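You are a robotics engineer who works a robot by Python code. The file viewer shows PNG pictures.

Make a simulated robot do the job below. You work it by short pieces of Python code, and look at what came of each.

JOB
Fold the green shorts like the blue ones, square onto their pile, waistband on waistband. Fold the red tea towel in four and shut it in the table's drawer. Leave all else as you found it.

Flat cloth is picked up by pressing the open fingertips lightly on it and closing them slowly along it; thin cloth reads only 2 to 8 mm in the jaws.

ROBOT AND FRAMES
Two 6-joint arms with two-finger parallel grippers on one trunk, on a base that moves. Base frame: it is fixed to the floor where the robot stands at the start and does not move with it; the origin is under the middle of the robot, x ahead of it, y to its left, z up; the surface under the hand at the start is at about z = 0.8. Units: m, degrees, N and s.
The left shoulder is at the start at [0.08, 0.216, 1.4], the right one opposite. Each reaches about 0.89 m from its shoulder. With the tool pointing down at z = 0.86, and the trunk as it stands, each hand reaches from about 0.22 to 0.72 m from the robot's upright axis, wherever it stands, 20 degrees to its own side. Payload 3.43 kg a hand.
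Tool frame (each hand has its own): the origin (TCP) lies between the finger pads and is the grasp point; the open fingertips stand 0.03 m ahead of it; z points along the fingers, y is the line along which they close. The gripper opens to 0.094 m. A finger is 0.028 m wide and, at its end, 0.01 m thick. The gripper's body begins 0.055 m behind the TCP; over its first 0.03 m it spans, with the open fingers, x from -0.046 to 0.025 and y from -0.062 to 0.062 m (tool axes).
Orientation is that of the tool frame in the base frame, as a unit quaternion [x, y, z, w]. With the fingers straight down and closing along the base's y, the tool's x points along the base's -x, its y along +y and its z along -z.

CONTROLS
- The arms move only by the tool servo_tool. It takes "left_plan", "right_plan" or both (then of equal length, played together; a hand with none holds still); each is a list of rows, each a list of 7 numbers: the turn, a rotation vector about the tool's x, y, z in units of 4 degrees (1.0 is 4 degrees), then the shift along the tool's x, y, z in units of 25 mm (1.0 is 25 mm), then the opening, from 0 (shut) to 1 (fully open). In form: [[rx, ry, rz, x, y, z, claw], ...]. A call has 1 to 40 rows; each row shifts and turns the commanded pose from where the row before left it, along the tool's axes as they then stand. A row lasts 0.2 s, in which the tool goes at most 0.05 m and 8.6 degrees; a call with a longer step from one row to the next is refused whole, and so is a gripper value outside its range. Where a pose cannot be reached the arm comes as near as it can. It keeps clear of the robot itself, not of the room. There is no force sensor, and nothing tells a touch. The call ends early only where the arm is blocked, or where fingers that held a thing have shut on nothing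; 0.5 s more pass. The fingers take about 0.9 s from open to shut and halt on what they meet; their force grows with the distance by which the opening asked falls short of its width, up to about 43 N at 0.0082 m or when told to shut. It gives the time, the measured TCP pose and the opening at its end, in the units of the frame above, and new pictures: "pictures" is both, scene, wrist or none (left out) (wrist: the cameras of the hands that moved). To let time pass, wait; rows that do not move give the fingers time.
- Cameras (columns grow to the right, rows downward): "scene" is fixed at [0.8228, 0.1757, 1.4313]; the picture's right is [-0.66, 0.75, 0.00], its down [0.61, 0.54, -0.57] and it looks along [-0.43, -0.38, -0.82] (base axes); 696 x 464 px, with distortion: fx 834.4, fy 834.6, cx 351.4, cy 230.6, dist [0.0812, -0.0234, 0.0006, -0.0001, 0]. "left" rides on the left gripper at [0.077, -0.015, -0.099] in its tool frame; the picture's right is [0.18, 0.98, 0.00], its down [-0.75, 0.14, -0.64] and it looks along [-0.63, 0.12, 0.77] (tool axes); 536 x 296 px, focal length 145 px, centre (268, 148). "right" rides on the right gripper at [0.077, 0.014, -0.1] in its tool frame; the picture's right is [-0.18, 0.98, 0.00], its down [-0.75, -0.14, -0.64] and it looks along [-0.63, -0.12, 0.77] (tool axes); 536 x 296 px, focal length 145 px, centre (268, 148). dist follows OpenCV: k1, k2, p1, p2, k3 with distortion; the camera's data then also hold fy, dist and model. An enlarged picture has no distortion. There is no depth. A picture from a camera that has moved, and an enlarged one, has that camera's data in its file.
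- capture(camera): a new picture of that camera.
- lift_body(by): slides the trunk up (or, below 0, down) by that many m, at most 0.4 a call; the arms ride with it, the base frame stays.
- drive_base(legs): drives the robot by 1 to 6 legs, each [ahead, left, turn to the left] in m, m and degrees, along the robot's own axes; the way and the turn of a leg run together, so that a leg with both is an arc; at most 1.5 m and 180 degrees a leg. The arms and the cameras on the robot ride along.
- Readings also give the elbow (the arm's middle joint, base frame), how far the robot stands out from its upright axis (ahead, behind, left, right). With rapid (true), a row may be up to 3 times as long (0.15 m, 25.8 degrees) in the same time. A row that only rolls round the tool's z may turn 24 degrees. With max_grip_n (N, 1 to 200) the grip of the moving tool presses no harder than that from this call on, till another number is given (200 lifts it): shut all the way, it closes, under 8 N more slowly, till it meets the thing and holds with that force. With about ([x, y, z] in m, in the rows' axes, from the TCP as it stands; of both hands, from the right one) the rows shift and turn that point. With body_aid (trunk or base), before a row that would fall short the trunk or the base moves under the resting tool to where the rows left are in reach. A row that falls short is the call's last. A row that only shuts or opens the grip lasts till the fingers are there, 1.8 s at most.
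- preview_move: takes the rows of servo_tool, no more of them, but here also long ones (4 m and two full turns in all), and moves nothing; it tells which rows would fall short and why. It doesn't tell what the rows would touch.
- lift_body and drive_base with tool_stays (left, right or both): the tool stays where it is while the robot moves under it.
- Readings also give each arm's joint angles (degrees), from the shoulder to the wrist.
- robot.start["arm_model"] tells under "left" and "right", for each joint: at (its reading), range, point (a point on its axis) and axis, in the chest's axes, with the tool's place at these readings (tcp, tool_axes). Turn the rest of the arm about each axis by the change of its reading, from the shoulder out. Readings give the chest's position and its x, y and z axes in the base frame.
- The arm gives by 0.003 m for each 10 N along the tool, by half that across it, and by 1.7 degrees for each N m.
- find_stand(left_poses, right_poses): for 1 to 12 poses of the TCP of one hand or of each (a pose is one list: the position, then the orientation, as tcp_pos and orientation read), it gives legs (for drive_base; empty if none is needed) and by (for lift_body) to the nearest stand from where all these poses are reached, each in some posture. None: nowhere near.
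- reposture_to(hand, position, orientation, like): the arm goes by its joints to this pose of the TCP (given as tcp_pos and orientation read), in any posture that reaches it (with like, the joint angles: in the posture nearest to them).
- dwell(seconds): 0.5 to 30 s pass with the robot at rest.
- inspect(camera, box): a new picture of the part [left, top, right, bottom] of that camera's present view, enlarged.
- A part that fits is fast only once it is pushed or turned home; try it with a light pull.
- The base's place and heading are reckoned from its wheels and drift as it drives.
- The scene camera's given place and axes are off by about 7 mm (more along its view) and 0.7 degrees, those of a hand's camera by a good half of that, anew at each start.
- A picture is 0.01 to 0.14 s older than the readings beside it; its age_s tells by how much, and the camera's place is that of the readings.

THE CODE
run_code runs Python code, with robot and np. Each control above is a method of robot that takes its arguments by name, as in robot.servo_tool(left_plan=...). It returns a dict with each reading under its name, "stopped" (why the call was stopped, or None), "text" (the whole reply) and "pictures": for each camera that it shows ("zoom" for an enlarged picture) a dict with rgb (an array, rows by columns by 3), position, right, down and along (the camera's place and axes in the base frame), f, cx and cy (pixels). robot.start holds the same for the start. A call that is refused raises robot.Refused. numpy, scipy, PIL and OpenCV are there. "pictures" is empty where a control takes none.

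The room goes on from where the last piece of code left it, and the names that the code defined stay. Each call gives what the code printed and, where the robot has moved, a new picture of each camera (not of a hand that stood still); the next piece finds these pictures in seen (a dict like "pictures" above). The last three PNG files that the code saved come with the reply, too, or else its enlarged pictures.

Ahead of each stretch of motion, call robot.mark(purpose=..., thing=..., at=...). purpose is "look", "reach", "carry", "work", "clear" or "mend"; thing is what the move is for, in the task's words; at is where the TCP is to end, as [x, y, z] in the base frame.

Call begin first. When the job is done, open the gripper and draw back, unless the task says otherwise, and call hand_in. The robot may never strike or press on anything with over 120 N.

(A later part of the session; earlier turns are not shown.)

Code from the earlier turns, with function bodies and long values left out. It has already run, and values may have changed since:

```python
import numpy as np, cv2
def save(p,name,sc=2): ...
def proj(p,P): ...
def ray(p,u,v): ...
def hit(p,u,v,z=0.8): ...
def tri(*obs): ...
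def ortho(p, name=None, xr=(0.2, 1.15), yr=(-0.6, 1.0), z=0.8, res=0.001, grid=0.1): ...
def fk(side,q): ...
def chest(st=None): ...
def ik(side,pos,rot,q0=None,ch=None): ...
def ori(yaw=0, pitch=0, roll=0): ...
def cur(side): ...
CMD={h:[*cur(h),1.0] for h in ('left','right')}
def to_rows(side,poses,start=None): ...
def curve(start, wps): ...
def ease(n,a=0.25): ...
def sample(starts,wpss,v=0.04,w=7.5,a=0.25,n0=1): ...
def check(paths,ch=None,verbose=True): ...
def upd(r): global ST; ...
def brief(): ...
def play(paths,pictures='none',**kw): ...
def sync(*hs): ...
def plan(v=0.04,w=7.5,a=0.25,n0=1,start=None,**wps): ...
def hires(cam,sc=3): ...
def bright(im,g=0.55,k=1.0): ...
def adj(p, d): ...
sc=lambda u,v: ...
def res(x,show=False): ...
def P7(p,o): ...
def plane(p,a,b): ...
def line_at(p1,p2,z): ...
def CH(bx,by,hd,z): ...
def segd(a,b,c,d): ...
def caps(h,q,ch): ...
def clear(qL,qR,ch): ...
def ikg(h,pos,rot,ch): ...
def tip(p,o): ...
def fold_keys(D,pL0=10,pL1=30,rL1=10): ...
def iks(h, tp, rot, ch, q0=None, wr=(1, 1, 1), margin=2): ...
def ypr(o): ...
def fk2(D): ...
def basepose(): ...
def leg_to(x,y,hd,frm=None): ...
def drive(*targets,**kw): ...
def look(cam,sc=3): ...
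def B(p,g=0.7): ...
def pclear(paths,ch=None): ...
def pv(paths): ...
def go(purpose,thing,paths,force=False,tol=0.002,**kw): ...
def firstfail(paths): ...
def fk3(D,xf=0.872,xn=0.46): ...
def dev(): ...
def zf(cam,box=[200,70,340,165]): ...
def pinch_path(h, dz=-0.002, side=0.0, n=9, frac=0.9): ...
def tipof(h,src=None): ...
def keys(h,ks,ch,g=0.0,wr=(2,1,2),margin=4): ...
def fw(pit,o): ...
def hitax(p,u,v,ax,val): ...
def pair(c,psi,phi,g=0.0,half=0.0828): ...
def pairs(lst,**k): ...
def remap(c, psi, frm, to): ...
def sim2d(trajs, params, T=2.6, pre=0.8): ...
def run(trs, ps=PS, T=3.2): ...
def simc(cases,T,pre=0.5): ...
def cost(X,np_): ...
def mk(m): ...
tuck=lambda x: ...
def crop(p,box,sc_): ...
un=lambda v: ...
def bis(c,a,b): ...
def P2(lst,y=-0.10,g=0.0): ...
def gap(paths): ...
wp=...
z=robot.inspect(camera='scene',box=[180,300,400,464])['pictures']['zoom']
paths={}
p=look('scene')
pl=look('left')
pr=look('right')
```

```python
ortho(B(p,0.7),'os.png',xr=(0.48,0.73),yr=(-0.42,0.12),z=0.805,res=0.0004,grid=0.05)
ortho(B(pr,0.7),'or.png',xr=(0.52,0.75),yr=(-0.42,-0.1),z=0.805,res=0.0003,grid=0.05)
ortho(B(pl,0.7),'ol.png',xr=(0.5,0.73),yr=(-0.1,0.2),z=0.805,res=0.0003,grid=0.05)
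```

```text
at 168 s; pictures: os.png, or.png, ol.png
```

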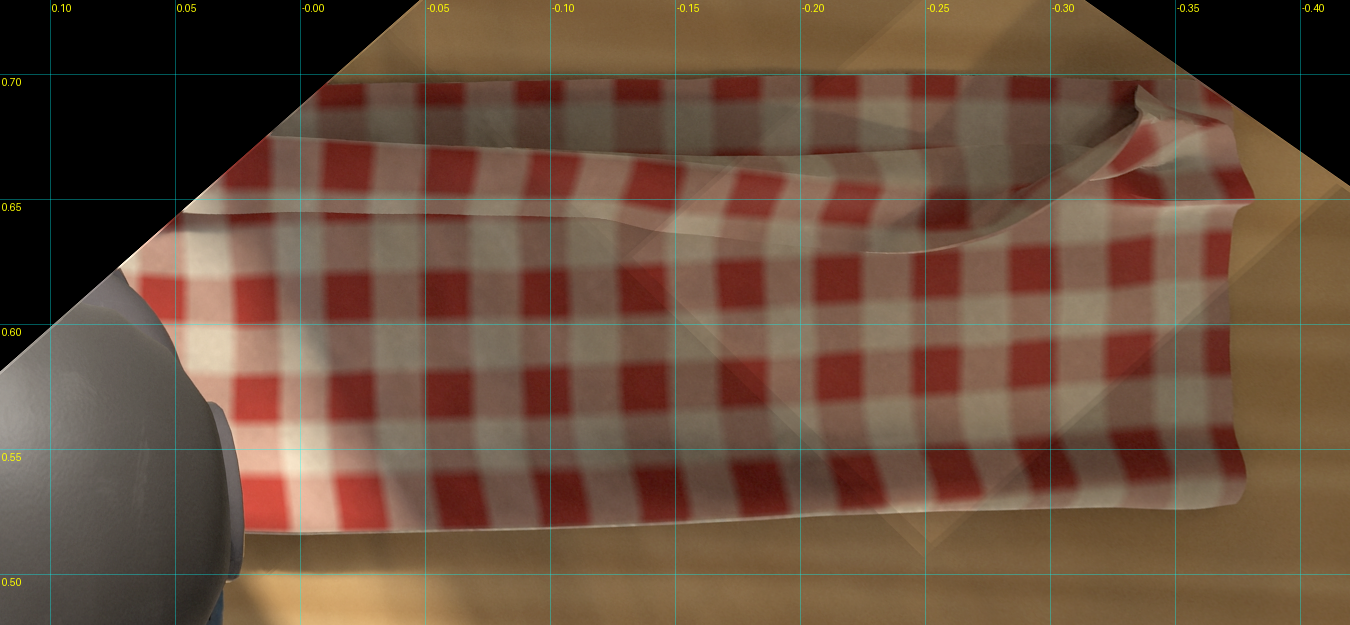

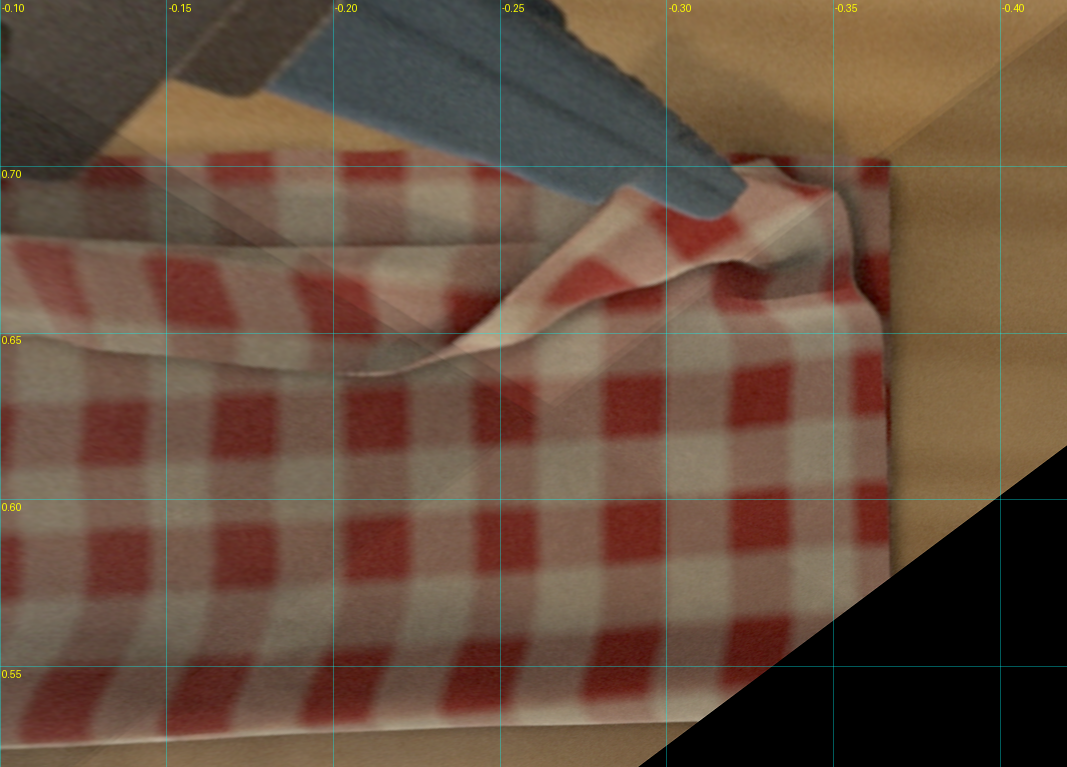

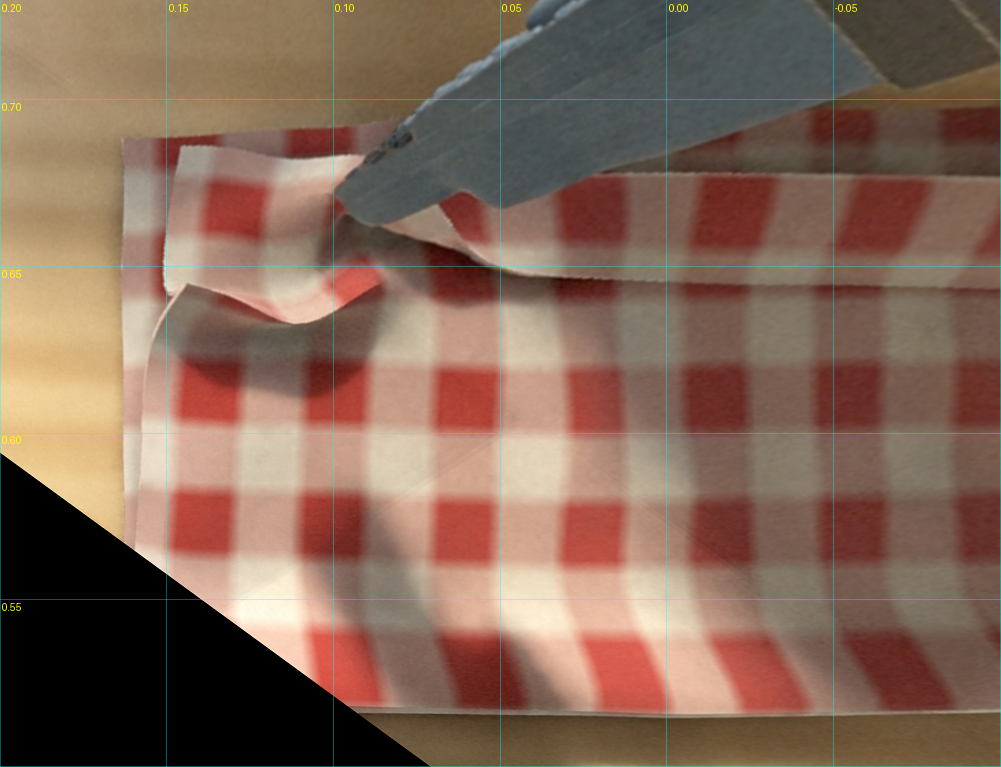

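```python
def T(p,o,g): return (tip(p,o),o,g)
wp={'left':[T((0.635,0.06,0.885),ori(-22),0.85),T((0.606,0.005,0.845),ori(-3),1.0),T((0.605,0.0,0.8062),ori(0),1.0)],
    'right':[T((0.645,-0.275,0.885),ori(22),0.85),T((0.606,-0.21,0.845),ori(3),1.0),T((0.605,-0.205,0.8062),ori(0),1.0)]}
a=plan(v=0.035,**wp)
st={h:list(a[h][-1]) for h in a}
wp={'left':[T((0.66,0.012,0.8062),ori(0),1.0),T((0.72,0.045,0.8062),ori(0),1.0)],
    'right':[T((0.66,-0.22,0.8062),ori(0),1.0),T((0.73,-0.258,0.8062),ori(0),1.0)]}
b=plan(v=0.016,start=st,**wp)
st={h:list(b[h][-1]) for h in b}
c=plan(v=0.03,start=st,left=[T((0.728,0.055,0.83),ori(0),1.0),T((0.715,0.07,0.87),ori(-5),1.0)],right=[T((0.738,-0.268,0.83),ori(0),1.0),T((0.725,-0.28,0.87),ori(5),1.0)])
paths={h:a[h]+b[h]+c[h] for h in a}
r=go('mend','red tea towel hem',paths)
p=look('scene'); ortho(B(p,0.7),'os.png',xr=(0.48,0.76),yr=(-0.42,0.2),z=0.805,res=0.0005,grid=0.05)
pl=look('left'); pr=look('right'); save(B(pl,0.7),'l.png',0.8); save(B(pr,0.7),'r.png',0.8)
```

```text
left 24 rows err 0.0000 at 23 qmin [ -18.   15.   53.   -0. -111.  -45.] qmax [ -0.  35.  93.  -0. -87.  18.] elbow zmin 1.033 dq 9.0
right 24 rows err 0.0000 at 3 qmin [ -12.   12.   53.    0. -111.  -51.] qmax [  7.  35.  95.   0. -87.  12.] elbow zmin 1.028 dq 10.0
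clearance min 0.065 at 9
preview: every row is in reach
left [0.7153, 0.0692, 0.8984] [0.044, 0.999, -0.002, 0.003] w 0.0935 cmd [0.715 0.07  0.9  ] q [-7.6, 31.1, 0.0, 69.2, 0.2, -99.9, 2.1]
right [0.7257, -0.2811, 0.8992] [-0.046, 0.999, 0.0, 0.002] w 0.094 cmd [ 0.725 -0.28   0.9  ] q [-1.0, 31.7, 0.0, 68.3, 0.0, -99.8, -3.8]
base [0.0979, -0.0771, 0.4] chest [0.1026, -0.0803, 1.3748] out [0.67, 0.4, 0.34, 0.37] t 173.8
at 174 s; pictures: scene, right, left, os.png, l.png, r.png
```

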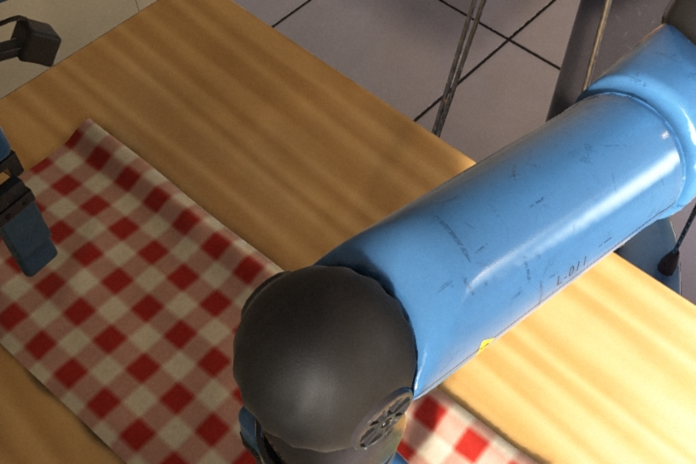

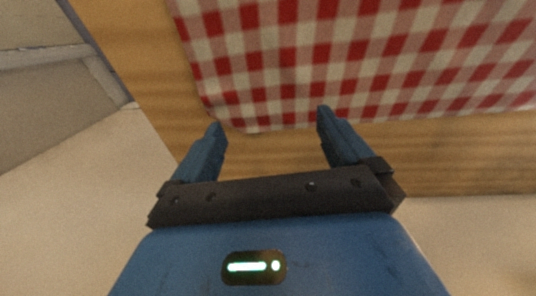

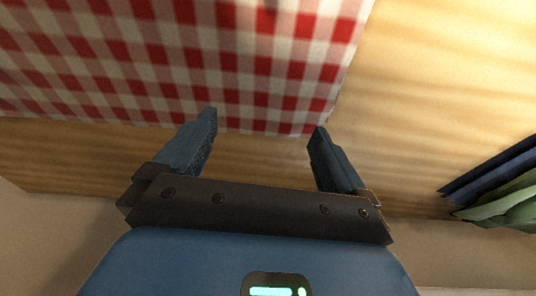

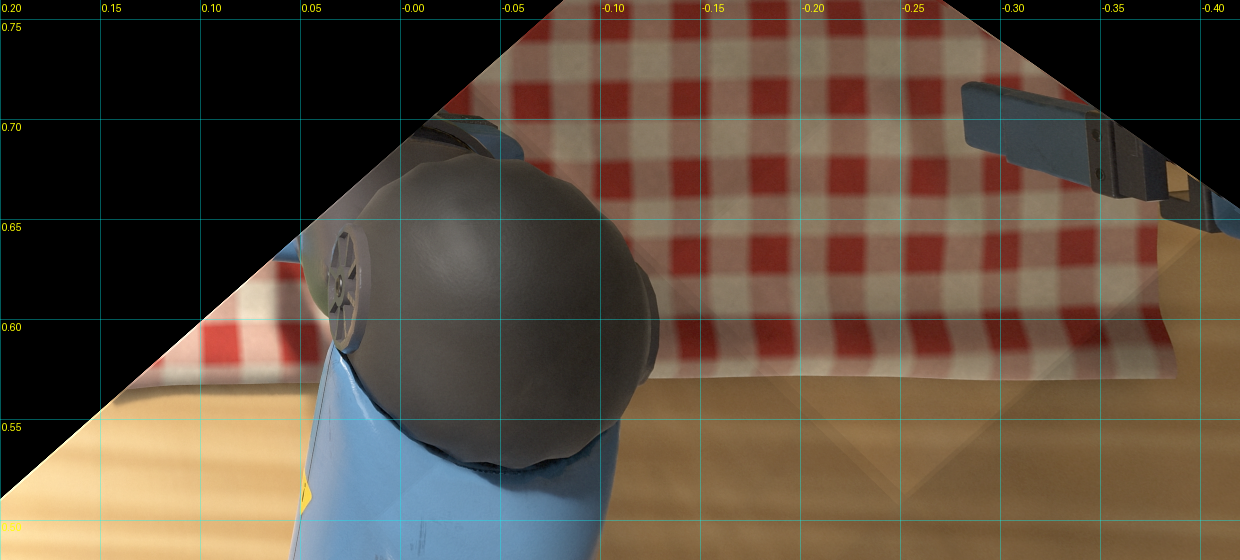

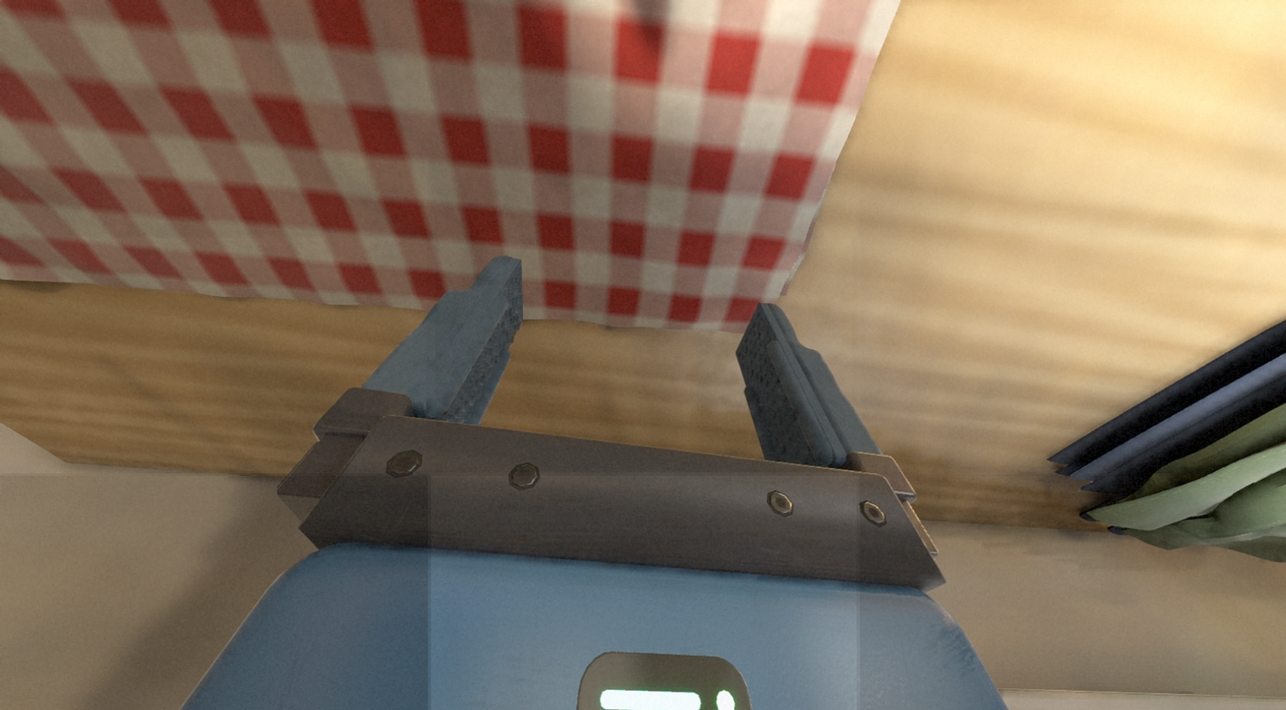

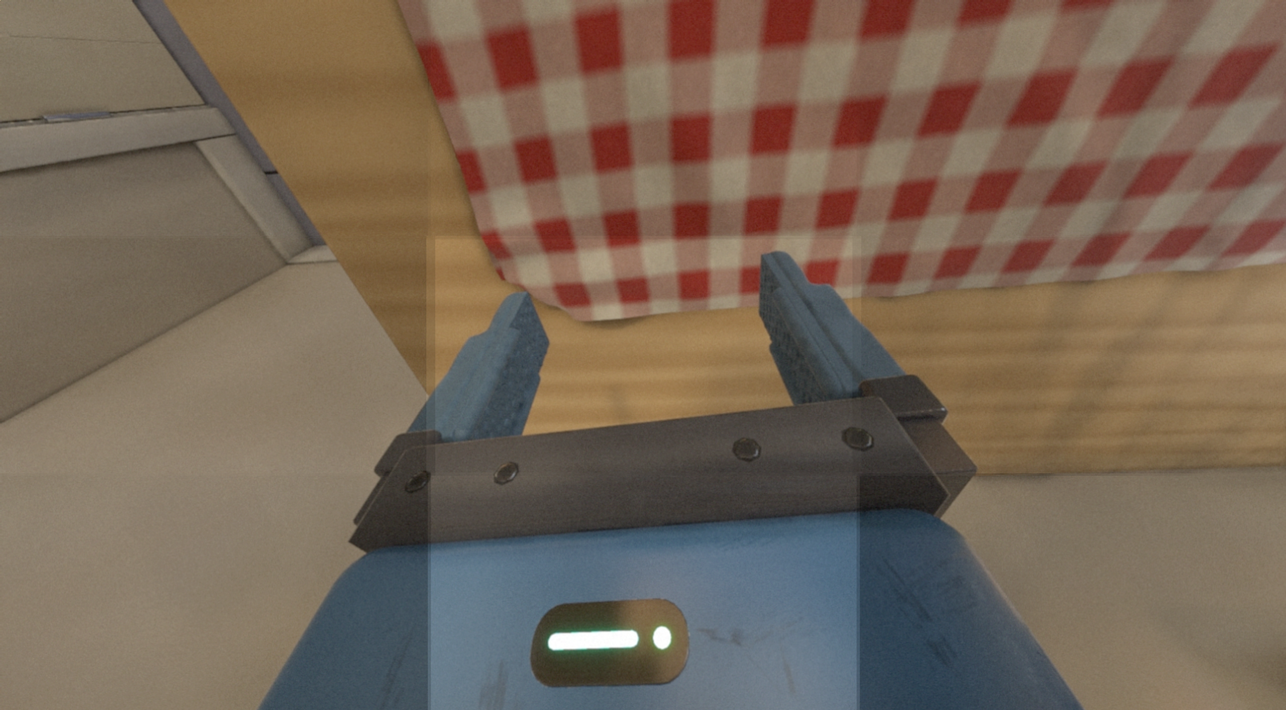

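```python
ortho(B(pr,0.7),'or.png',xr=(0.6,0.87),yr=(-0.42,-0.05),z=0.803,res=0.00035,grid=0.05)
ortho(B(pl,0.7),'ol.png',xr=(0.6,0.87),yr=(-0.15,0.22),z=0.803,res=0.00035,grid=0.05)
save(B(p,0.8),'s.png',0.6)
```

```text
at 174 s; pictures: or.png, ol.png, s.png
```

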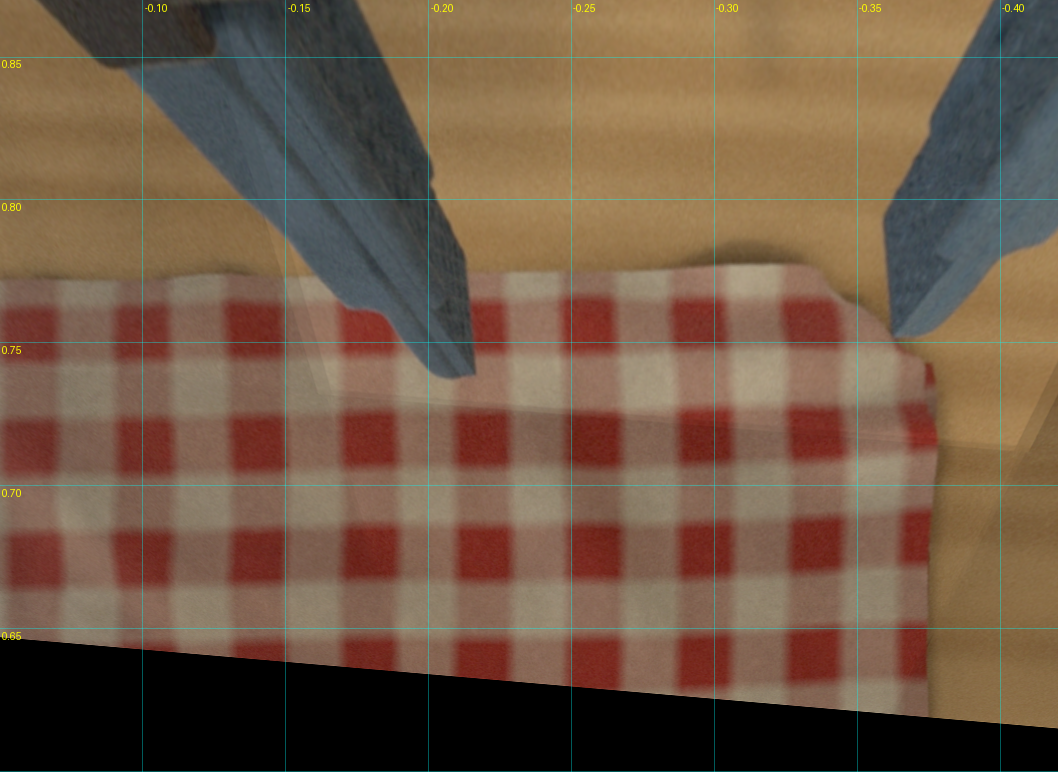

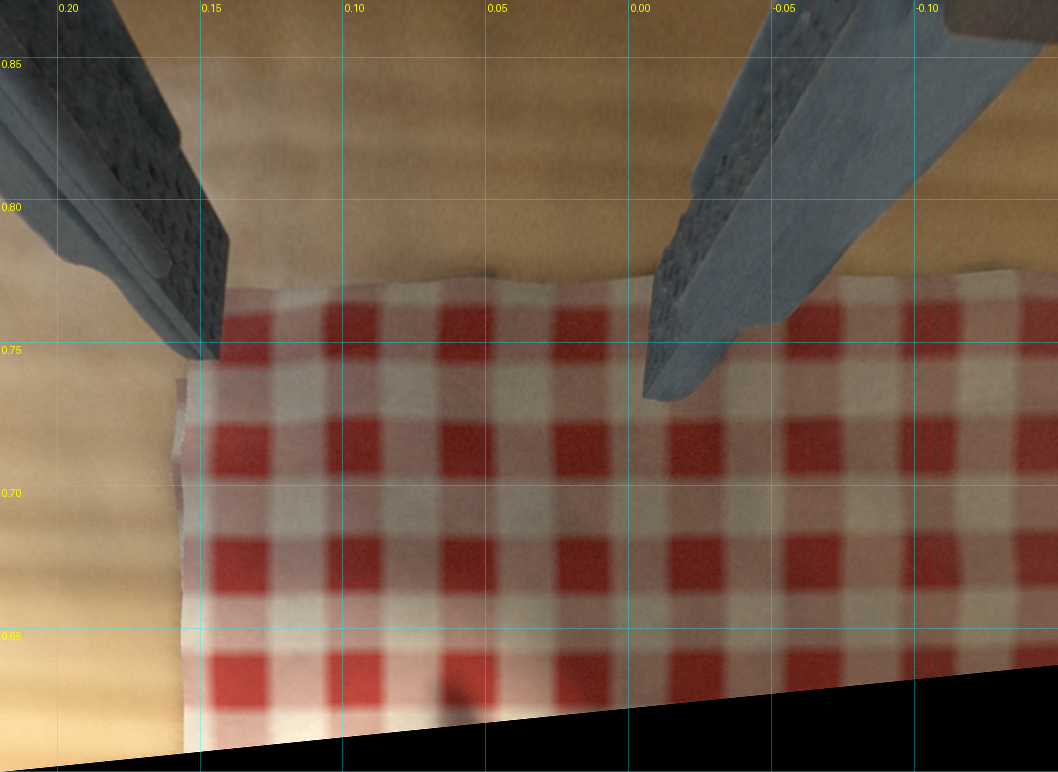

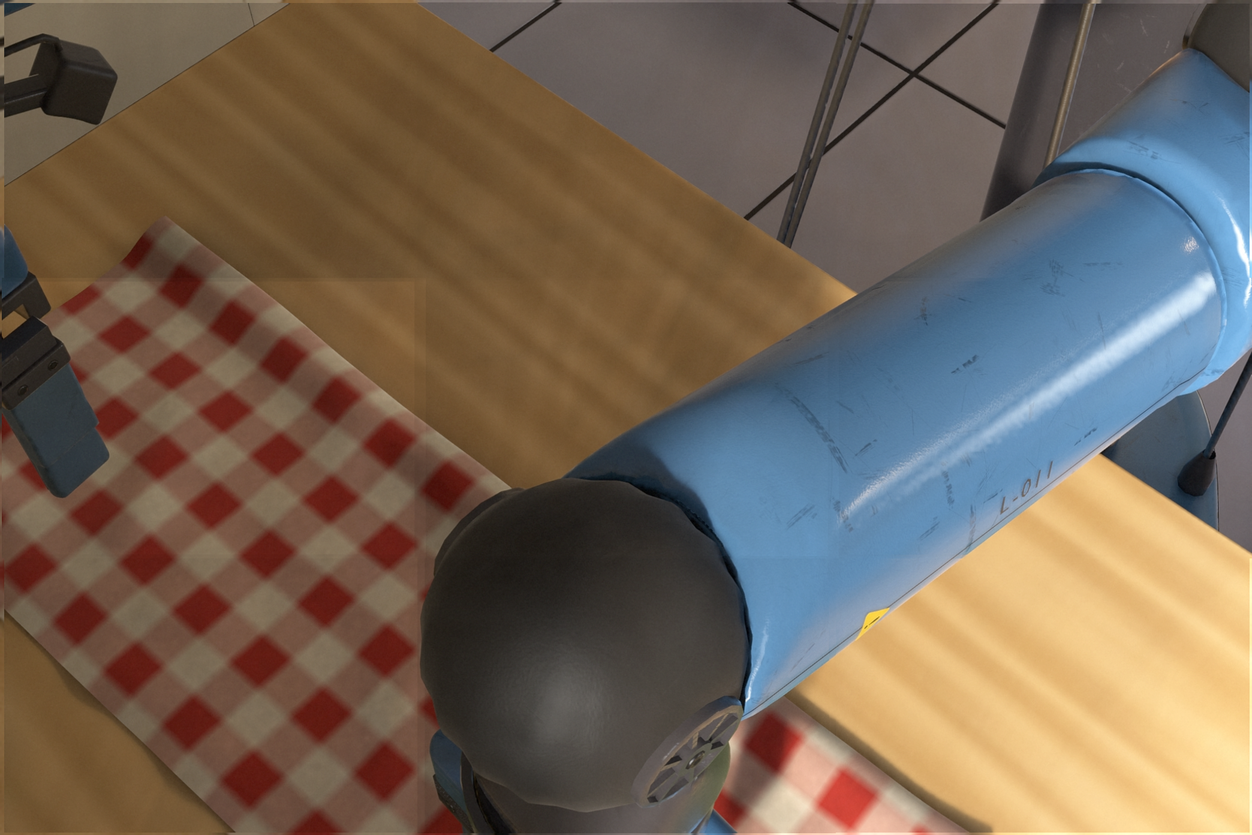

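```python
o0=ori(0)
a=plan(v=0.025,left=[T((0.755,0.113,0.845),o0,0.45),T((0.759,0.119,0.815),o0,0.4),T((0.759,0.119,0.8005),o0,0.4)],
       right=[T((0.76,-0.297,0.845),o0,0.45),T((0.764,-0.299,0.815),o0,0.4),T((0.764,-0.299,0.8005),o0,0.4)],a=0.35)
keep={h:list(CMD[h]) for h in CMD}
for h in a: CMD[h]=list(a[h][-1])
b={'left':pinch_path('left',dz=-0.0018,side=-1,n=9),'right':pinch_path('right',dz=-0.0018,side=1,n=9)}
for h in keep: CMD[h]=keep[h]
paths={h:a[h]+b[h] for h in a}
r=go('mend','red tea towel hem',paths)
z=robot.inspect(camera='left',box=[190,50,350,150])['pictures']['zoom']; save(B(z,0.6),'z.png',1.3)
z=robot.inspect(camera='right',box=[190,50,350,150])['pictures']['zoom']; save(B(z,0.6),'z2.png',1.3)
```

```text
left 19 rows err 0.0000 at 17 qmin [ -6.  33.  34.  -0. -99.   1.] qmax [ -2.  44.  66.  -0. -77.   3.] elbow zmin 1.091 dq 7.0
right 19 rows err 0.0000 at 17 qmin [ -1.  33.  33.   0. -98.  -3.] qmax [  1.  44.  65.   0. -77.   1.] elbow zmin 1.092 dq 7.0
clearance min 0.223 at 0
preview: every row is in reach
left [0.7605, 0.1042, 0.8322] [0.0, 1.0, 0.001, 0.005] w 0.0015 cmd [0.759  0.1046 0.8287] q [-3.7, 43.9, 0.0, 34.0, -0.1, -77.3, 3.2]
right [0.7653, -0.2864, 0.8318] [0.0, 1.0, -0.003, 0.004] w 0.003 cmd [ 0.764  -0.2846  0.8287] q [-0.5, 44.3, 0.0, 33.1, -0.3, -77.1, 1.1]
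base [0.0979, -0.0771, 0.4] chest [0.1, -0.0803, 1.3748] out [0.71, 0.4, 0.34, 0.37] t 178.4
at 178 s; pictures: scene, right, left, z.png, z2.png
```

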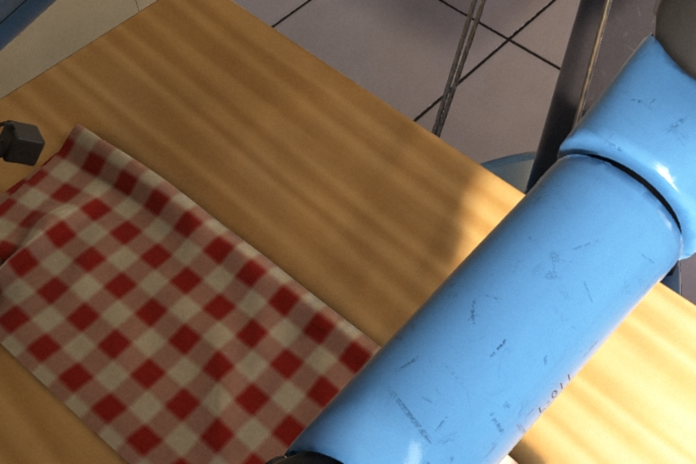

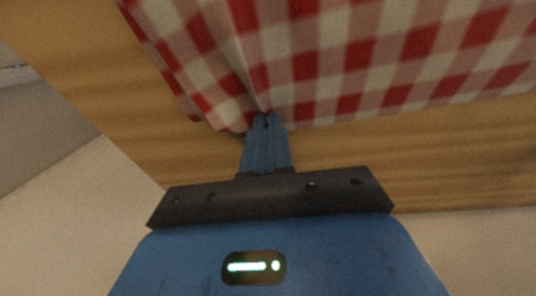

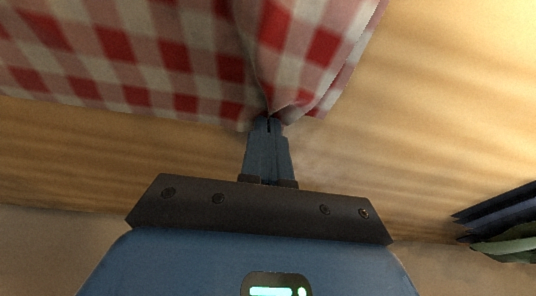

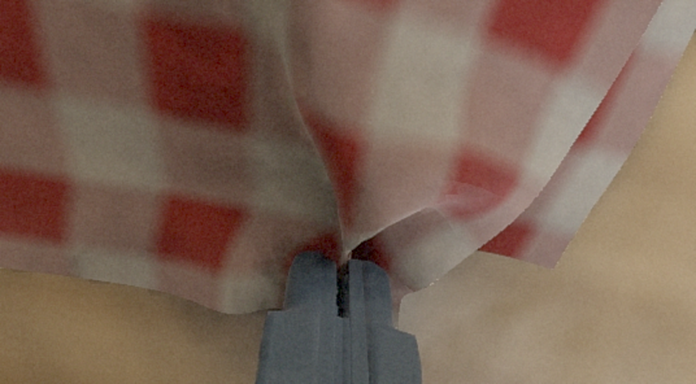

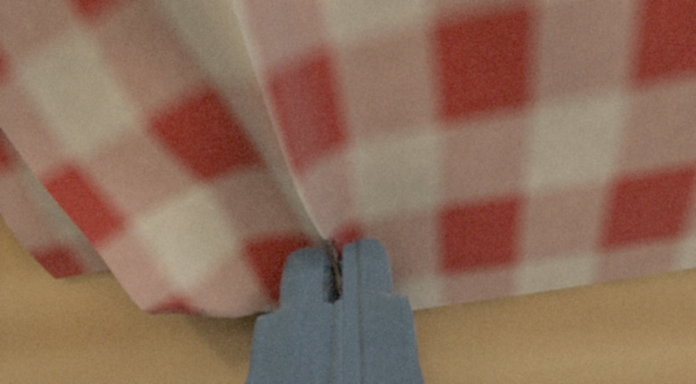

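```python
yl,yr=0.1046,-0.2846
def HP(lst,xl,xr,yl=yl,yr=yr,g=0):
    return {'left':[T((xl+dx,yl,0.8+h),ori(0,ph),g) for dx,h,ph in lst],'right':[T((xr+dx,yr,0.8+h),ori(0,ph),g) for dx,h,ph in lst]}
paths=plan(v=0.018,**HP([(-0.006,0.02,3),(-0.026,0.05,10)],0.759,0.764))
r=go('mend','red tea towel hem',paths)
save(B(zf('left'),0.6),'z.png',1.0) if False else None
pl=look('left'); pr=look('right'); save(B(pl,0.7),'l.png',0.6); save(B(pr,0.7),'r.png',0.6)
```

```text
left 5 rows err 0.0000 at 3 qmin [ -4.  27.  40.  -1. -89.   3.] qmax [ -4.  41.  72.  -0. -80.   3.] elbow zmin 1.068 dq 11.0
right 5 rows err 0.0000 at 3 qmin [ -1.  27.  39.  -0. -89.   1.] qmax [ -1.  42.  72.  -0. -80.   1.] elbow zmin 1.068 dq 11.0
clearance min 0.249 at 1
preview: every row is in reach
left [0.7283, 0.1037, 0.8786] [0.0, 0.996, 0.001, 0.088] w 0.0015 cmd [0.7278 0.1046 0.8795] q [-4.2, 26.3, 0.0, 73.0, -0.7, -89.2, 3.6]
right [0.734, -0.2859, 0.879] [-0.001, 0.996, -0.002, 0.086] w 0.003 cmd [ 0.7328 -0.2846  0.8795] q [-0.6, 26.6, 0.0, 72.7, -0.4, -89.2, 1.0]
base [0.0979, -0.0771, 0.4] chest [0.1026, -0.0803, 1.3748] out [0.67, 0.4, 0.34, 0.37] t 180.0
at 180 s; pictures: scene, right, left, l.png, r.png
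```

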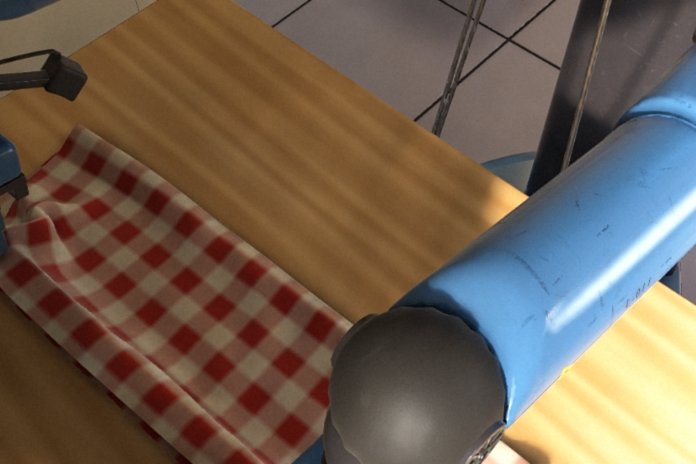

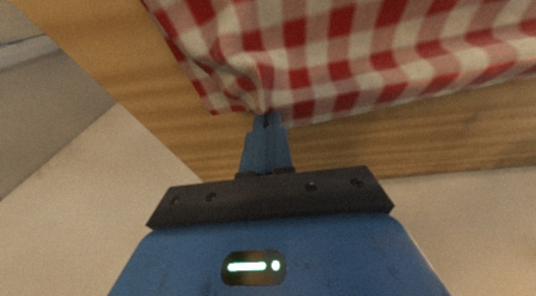

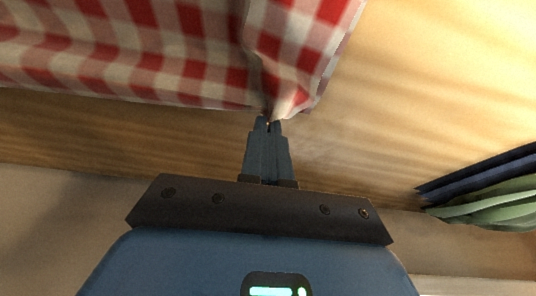

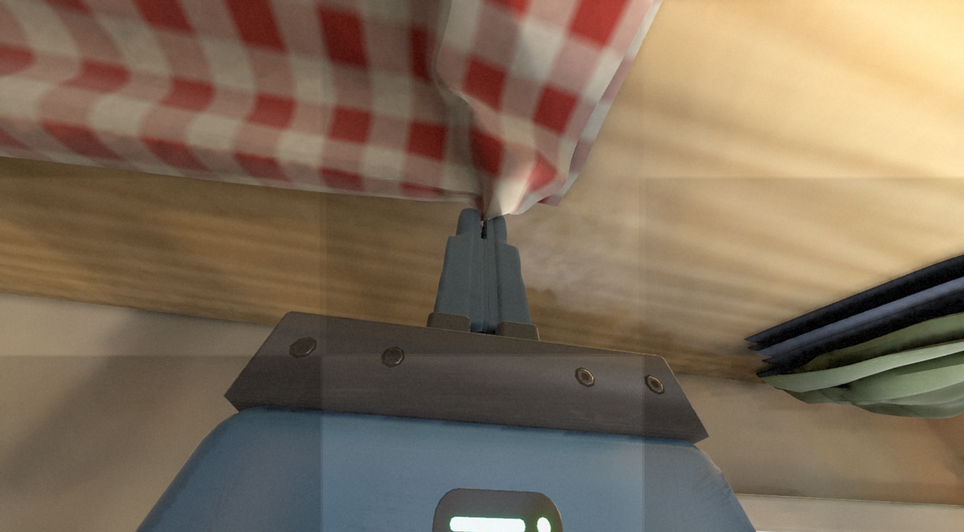

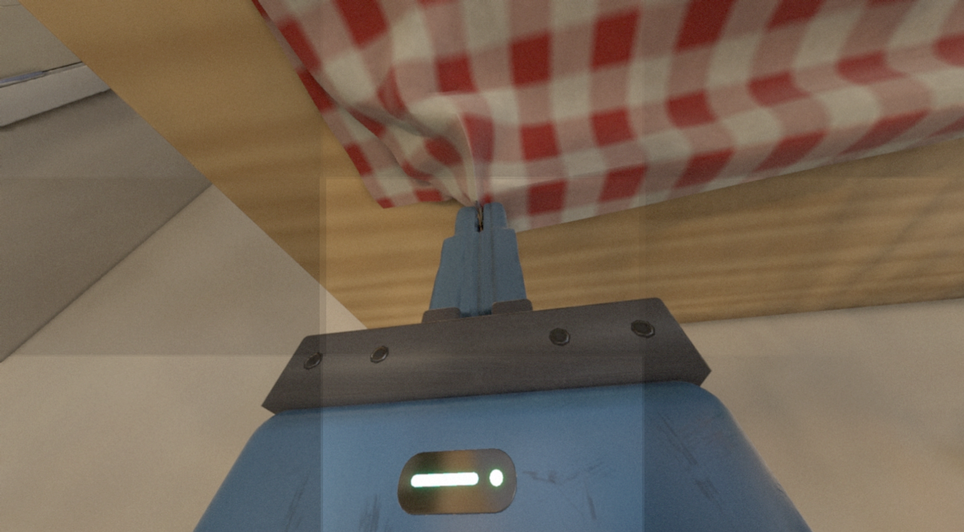

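```python
paths=plan(v=0.022,**HP([(-0.052,0.08,16),(-0.10,0.127,24),(-0.168,0.163,30)],0.759,0.764))
r=go('mend','red tea towel hem',paths)
p=look('scene'); ortho(B(p,0.7),'os.png',xr=(0.48,0.78),yr=(-0.42,0.2),z=0.802,res=0.0005,grid=0.05)
pl=look('left'); pr=look('right'); save(B(pl,0.7),'l.png',0.8); save(B(pr,0.7),'r.png',0.8)
```

```text
left 11 rows err 0.0000 at 4 qmin [ -7.  -3.  77.  -3. -96.   4.] qmax [ -4.  25. 129.  -1. -90.   5.] elbow zmin 1.011 dq 7.0
right 11 rows err 0.0000 at 4 qmin [ -2.  -3.  77.  -1. -96.   1.] qmax [ -1.  25. 129.  -0. -90.   2.] elbow zmin 1.011 dq 7.0
clearance min 0.249 at 8
preview: every row is in reach
left [0.5761, 0.1047, 0.9879] [0.001, 0.965, -0.002, 0.261] w 0.0015 cmd [0.576  0.1046 0.989 ] q [-6.4, -3.5, 0.0, 129.1, -2.7, -95.3, 4.8]
right [0.5814, -0.2853, 0.9888] [-0.001, 0.965, -0.001, 0.261] w 0.003 cmd [ 0.581  -0.2846  0.989 ] q [-1.4, -3.5, 0.0, 129.1, -1.0, -95.4, 1.5]
base [0.0979, -0.0771, 0.4] chest [0.1019, -0.0802, 1.3748] out [0.5, 0.4, 0.34, 0.37] t 182.8
at 184 s; pictures: scene, right, left, os.png, l.png, r.png
```

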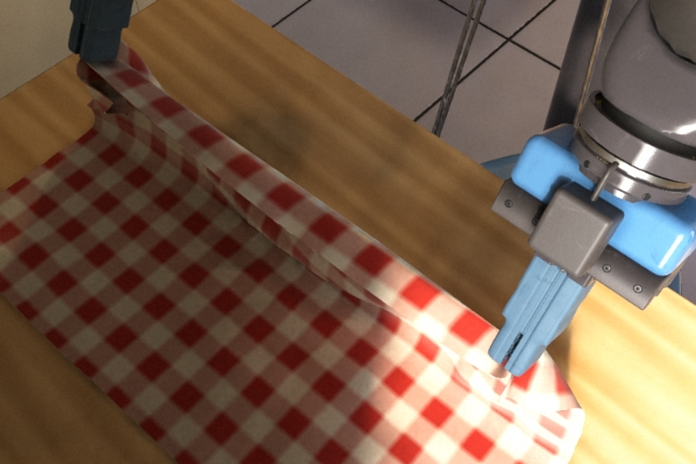

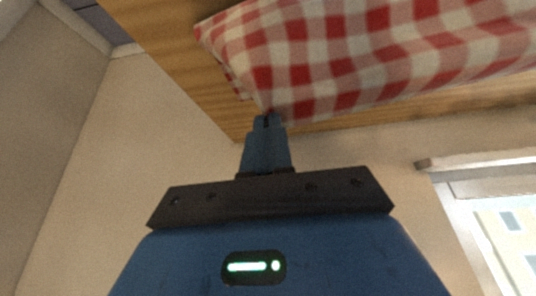

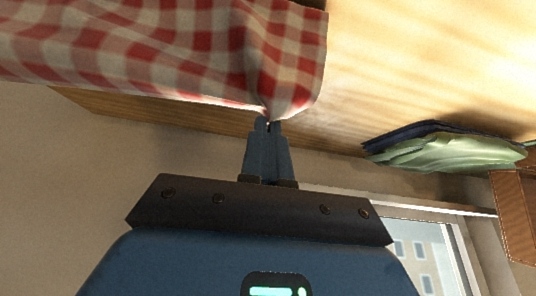

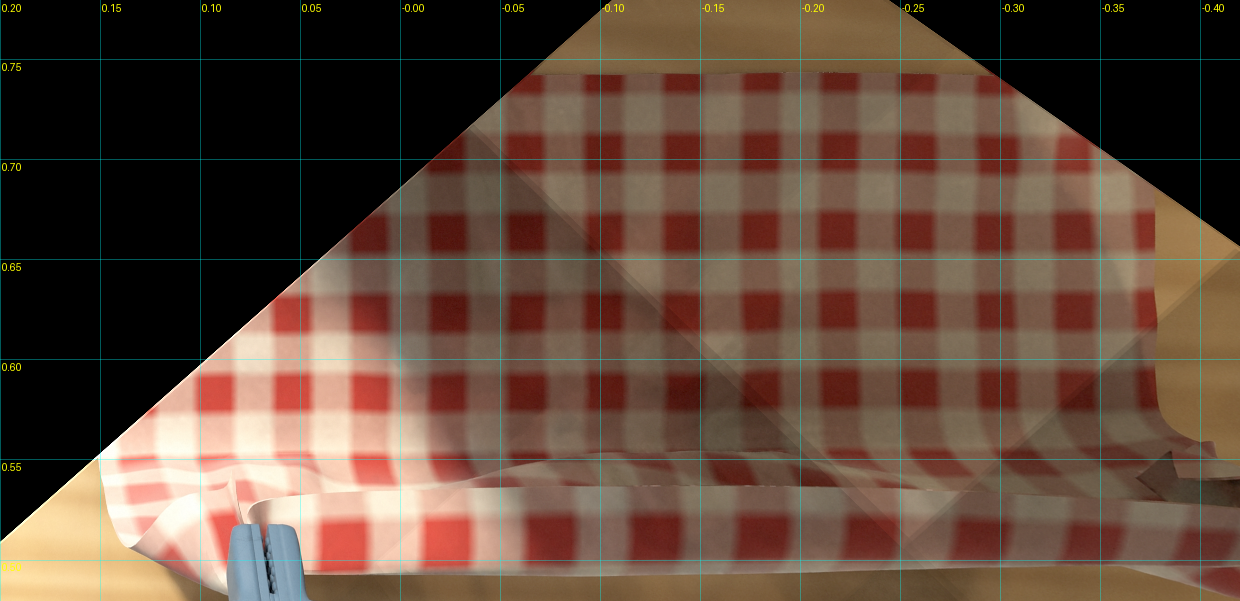

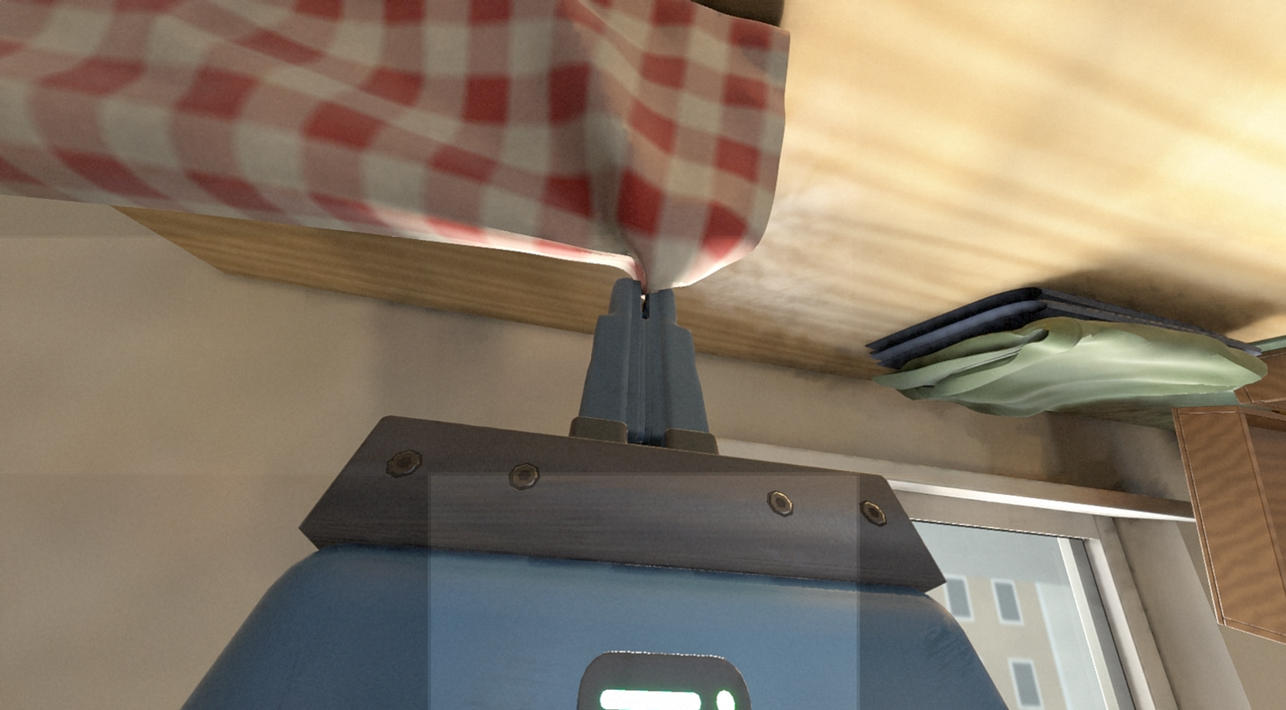

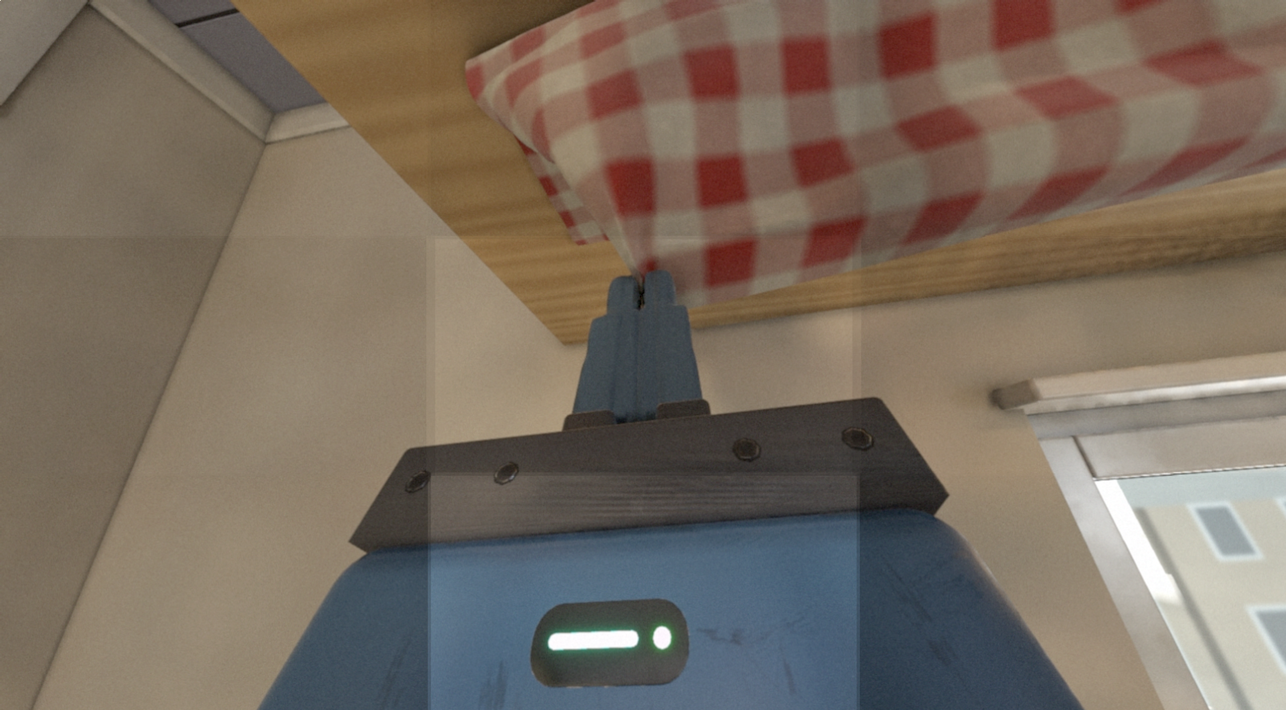

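```python
paths=plan(v=0.02,**HP([(-0.115,0.143,27),(-0.085,0.115,22),(-0.042,0.078,15),(-0.026,0.055,10)],0.727,0.731))
r=go('work','red tea towel',paths)
p=look('scene'); save(B(p,0.8),'s.png',0.6)
pl=look('left'); pr=look('right'); save(B(pl,0.7),'l.png',0.8); save(B(pr,0.7),'r.png',0.8)
```

```text
left 10 rows err 0.0000 at 7 qmin [ -6.  -2.  82.  -3. -96.   4.] qmax [ -4.  21. 127.  -1. -93.   5.] elbow zmin 1.011 dq 7.0
right 10 rows err 0.0000 at 7 qmin [ -1.  -2.  83.  -1. -96.   1.] qmax [ -1.  21. 127.  -0. -93.   2.] elbow zmin 1.011 dq 7.0
clearance min 0.249 at 2
preview: every row is in reach
left [0.6966, 0.1043, 0.8837] [0.003, 0.996, 0.001, 0.089] w 0.0015 cmd [0.6958 0.1046 0.8845] q [-4.3, 20.9, 0.0, 82.3, -0.7, -93.0, 3.4]
right [0.7005, -0.2855, 0.8842] [-0.002, 0.996, -0.002, 0.089] w 0.003 cmd [ 0.6998 -0.2846  0.8845] q [-0.7, 20.8, 0.0, 82.6, -0.3, -93.2, 0.9]
base [0.0979, -0.0771, 0.4] chest [0.1021, -0.0804, 1.3748] out [0.63, 0.4, 0.34, 0.37] t 186.3
at 186 s; pictures: scene, right, left, s.png, l.png, r.png
```

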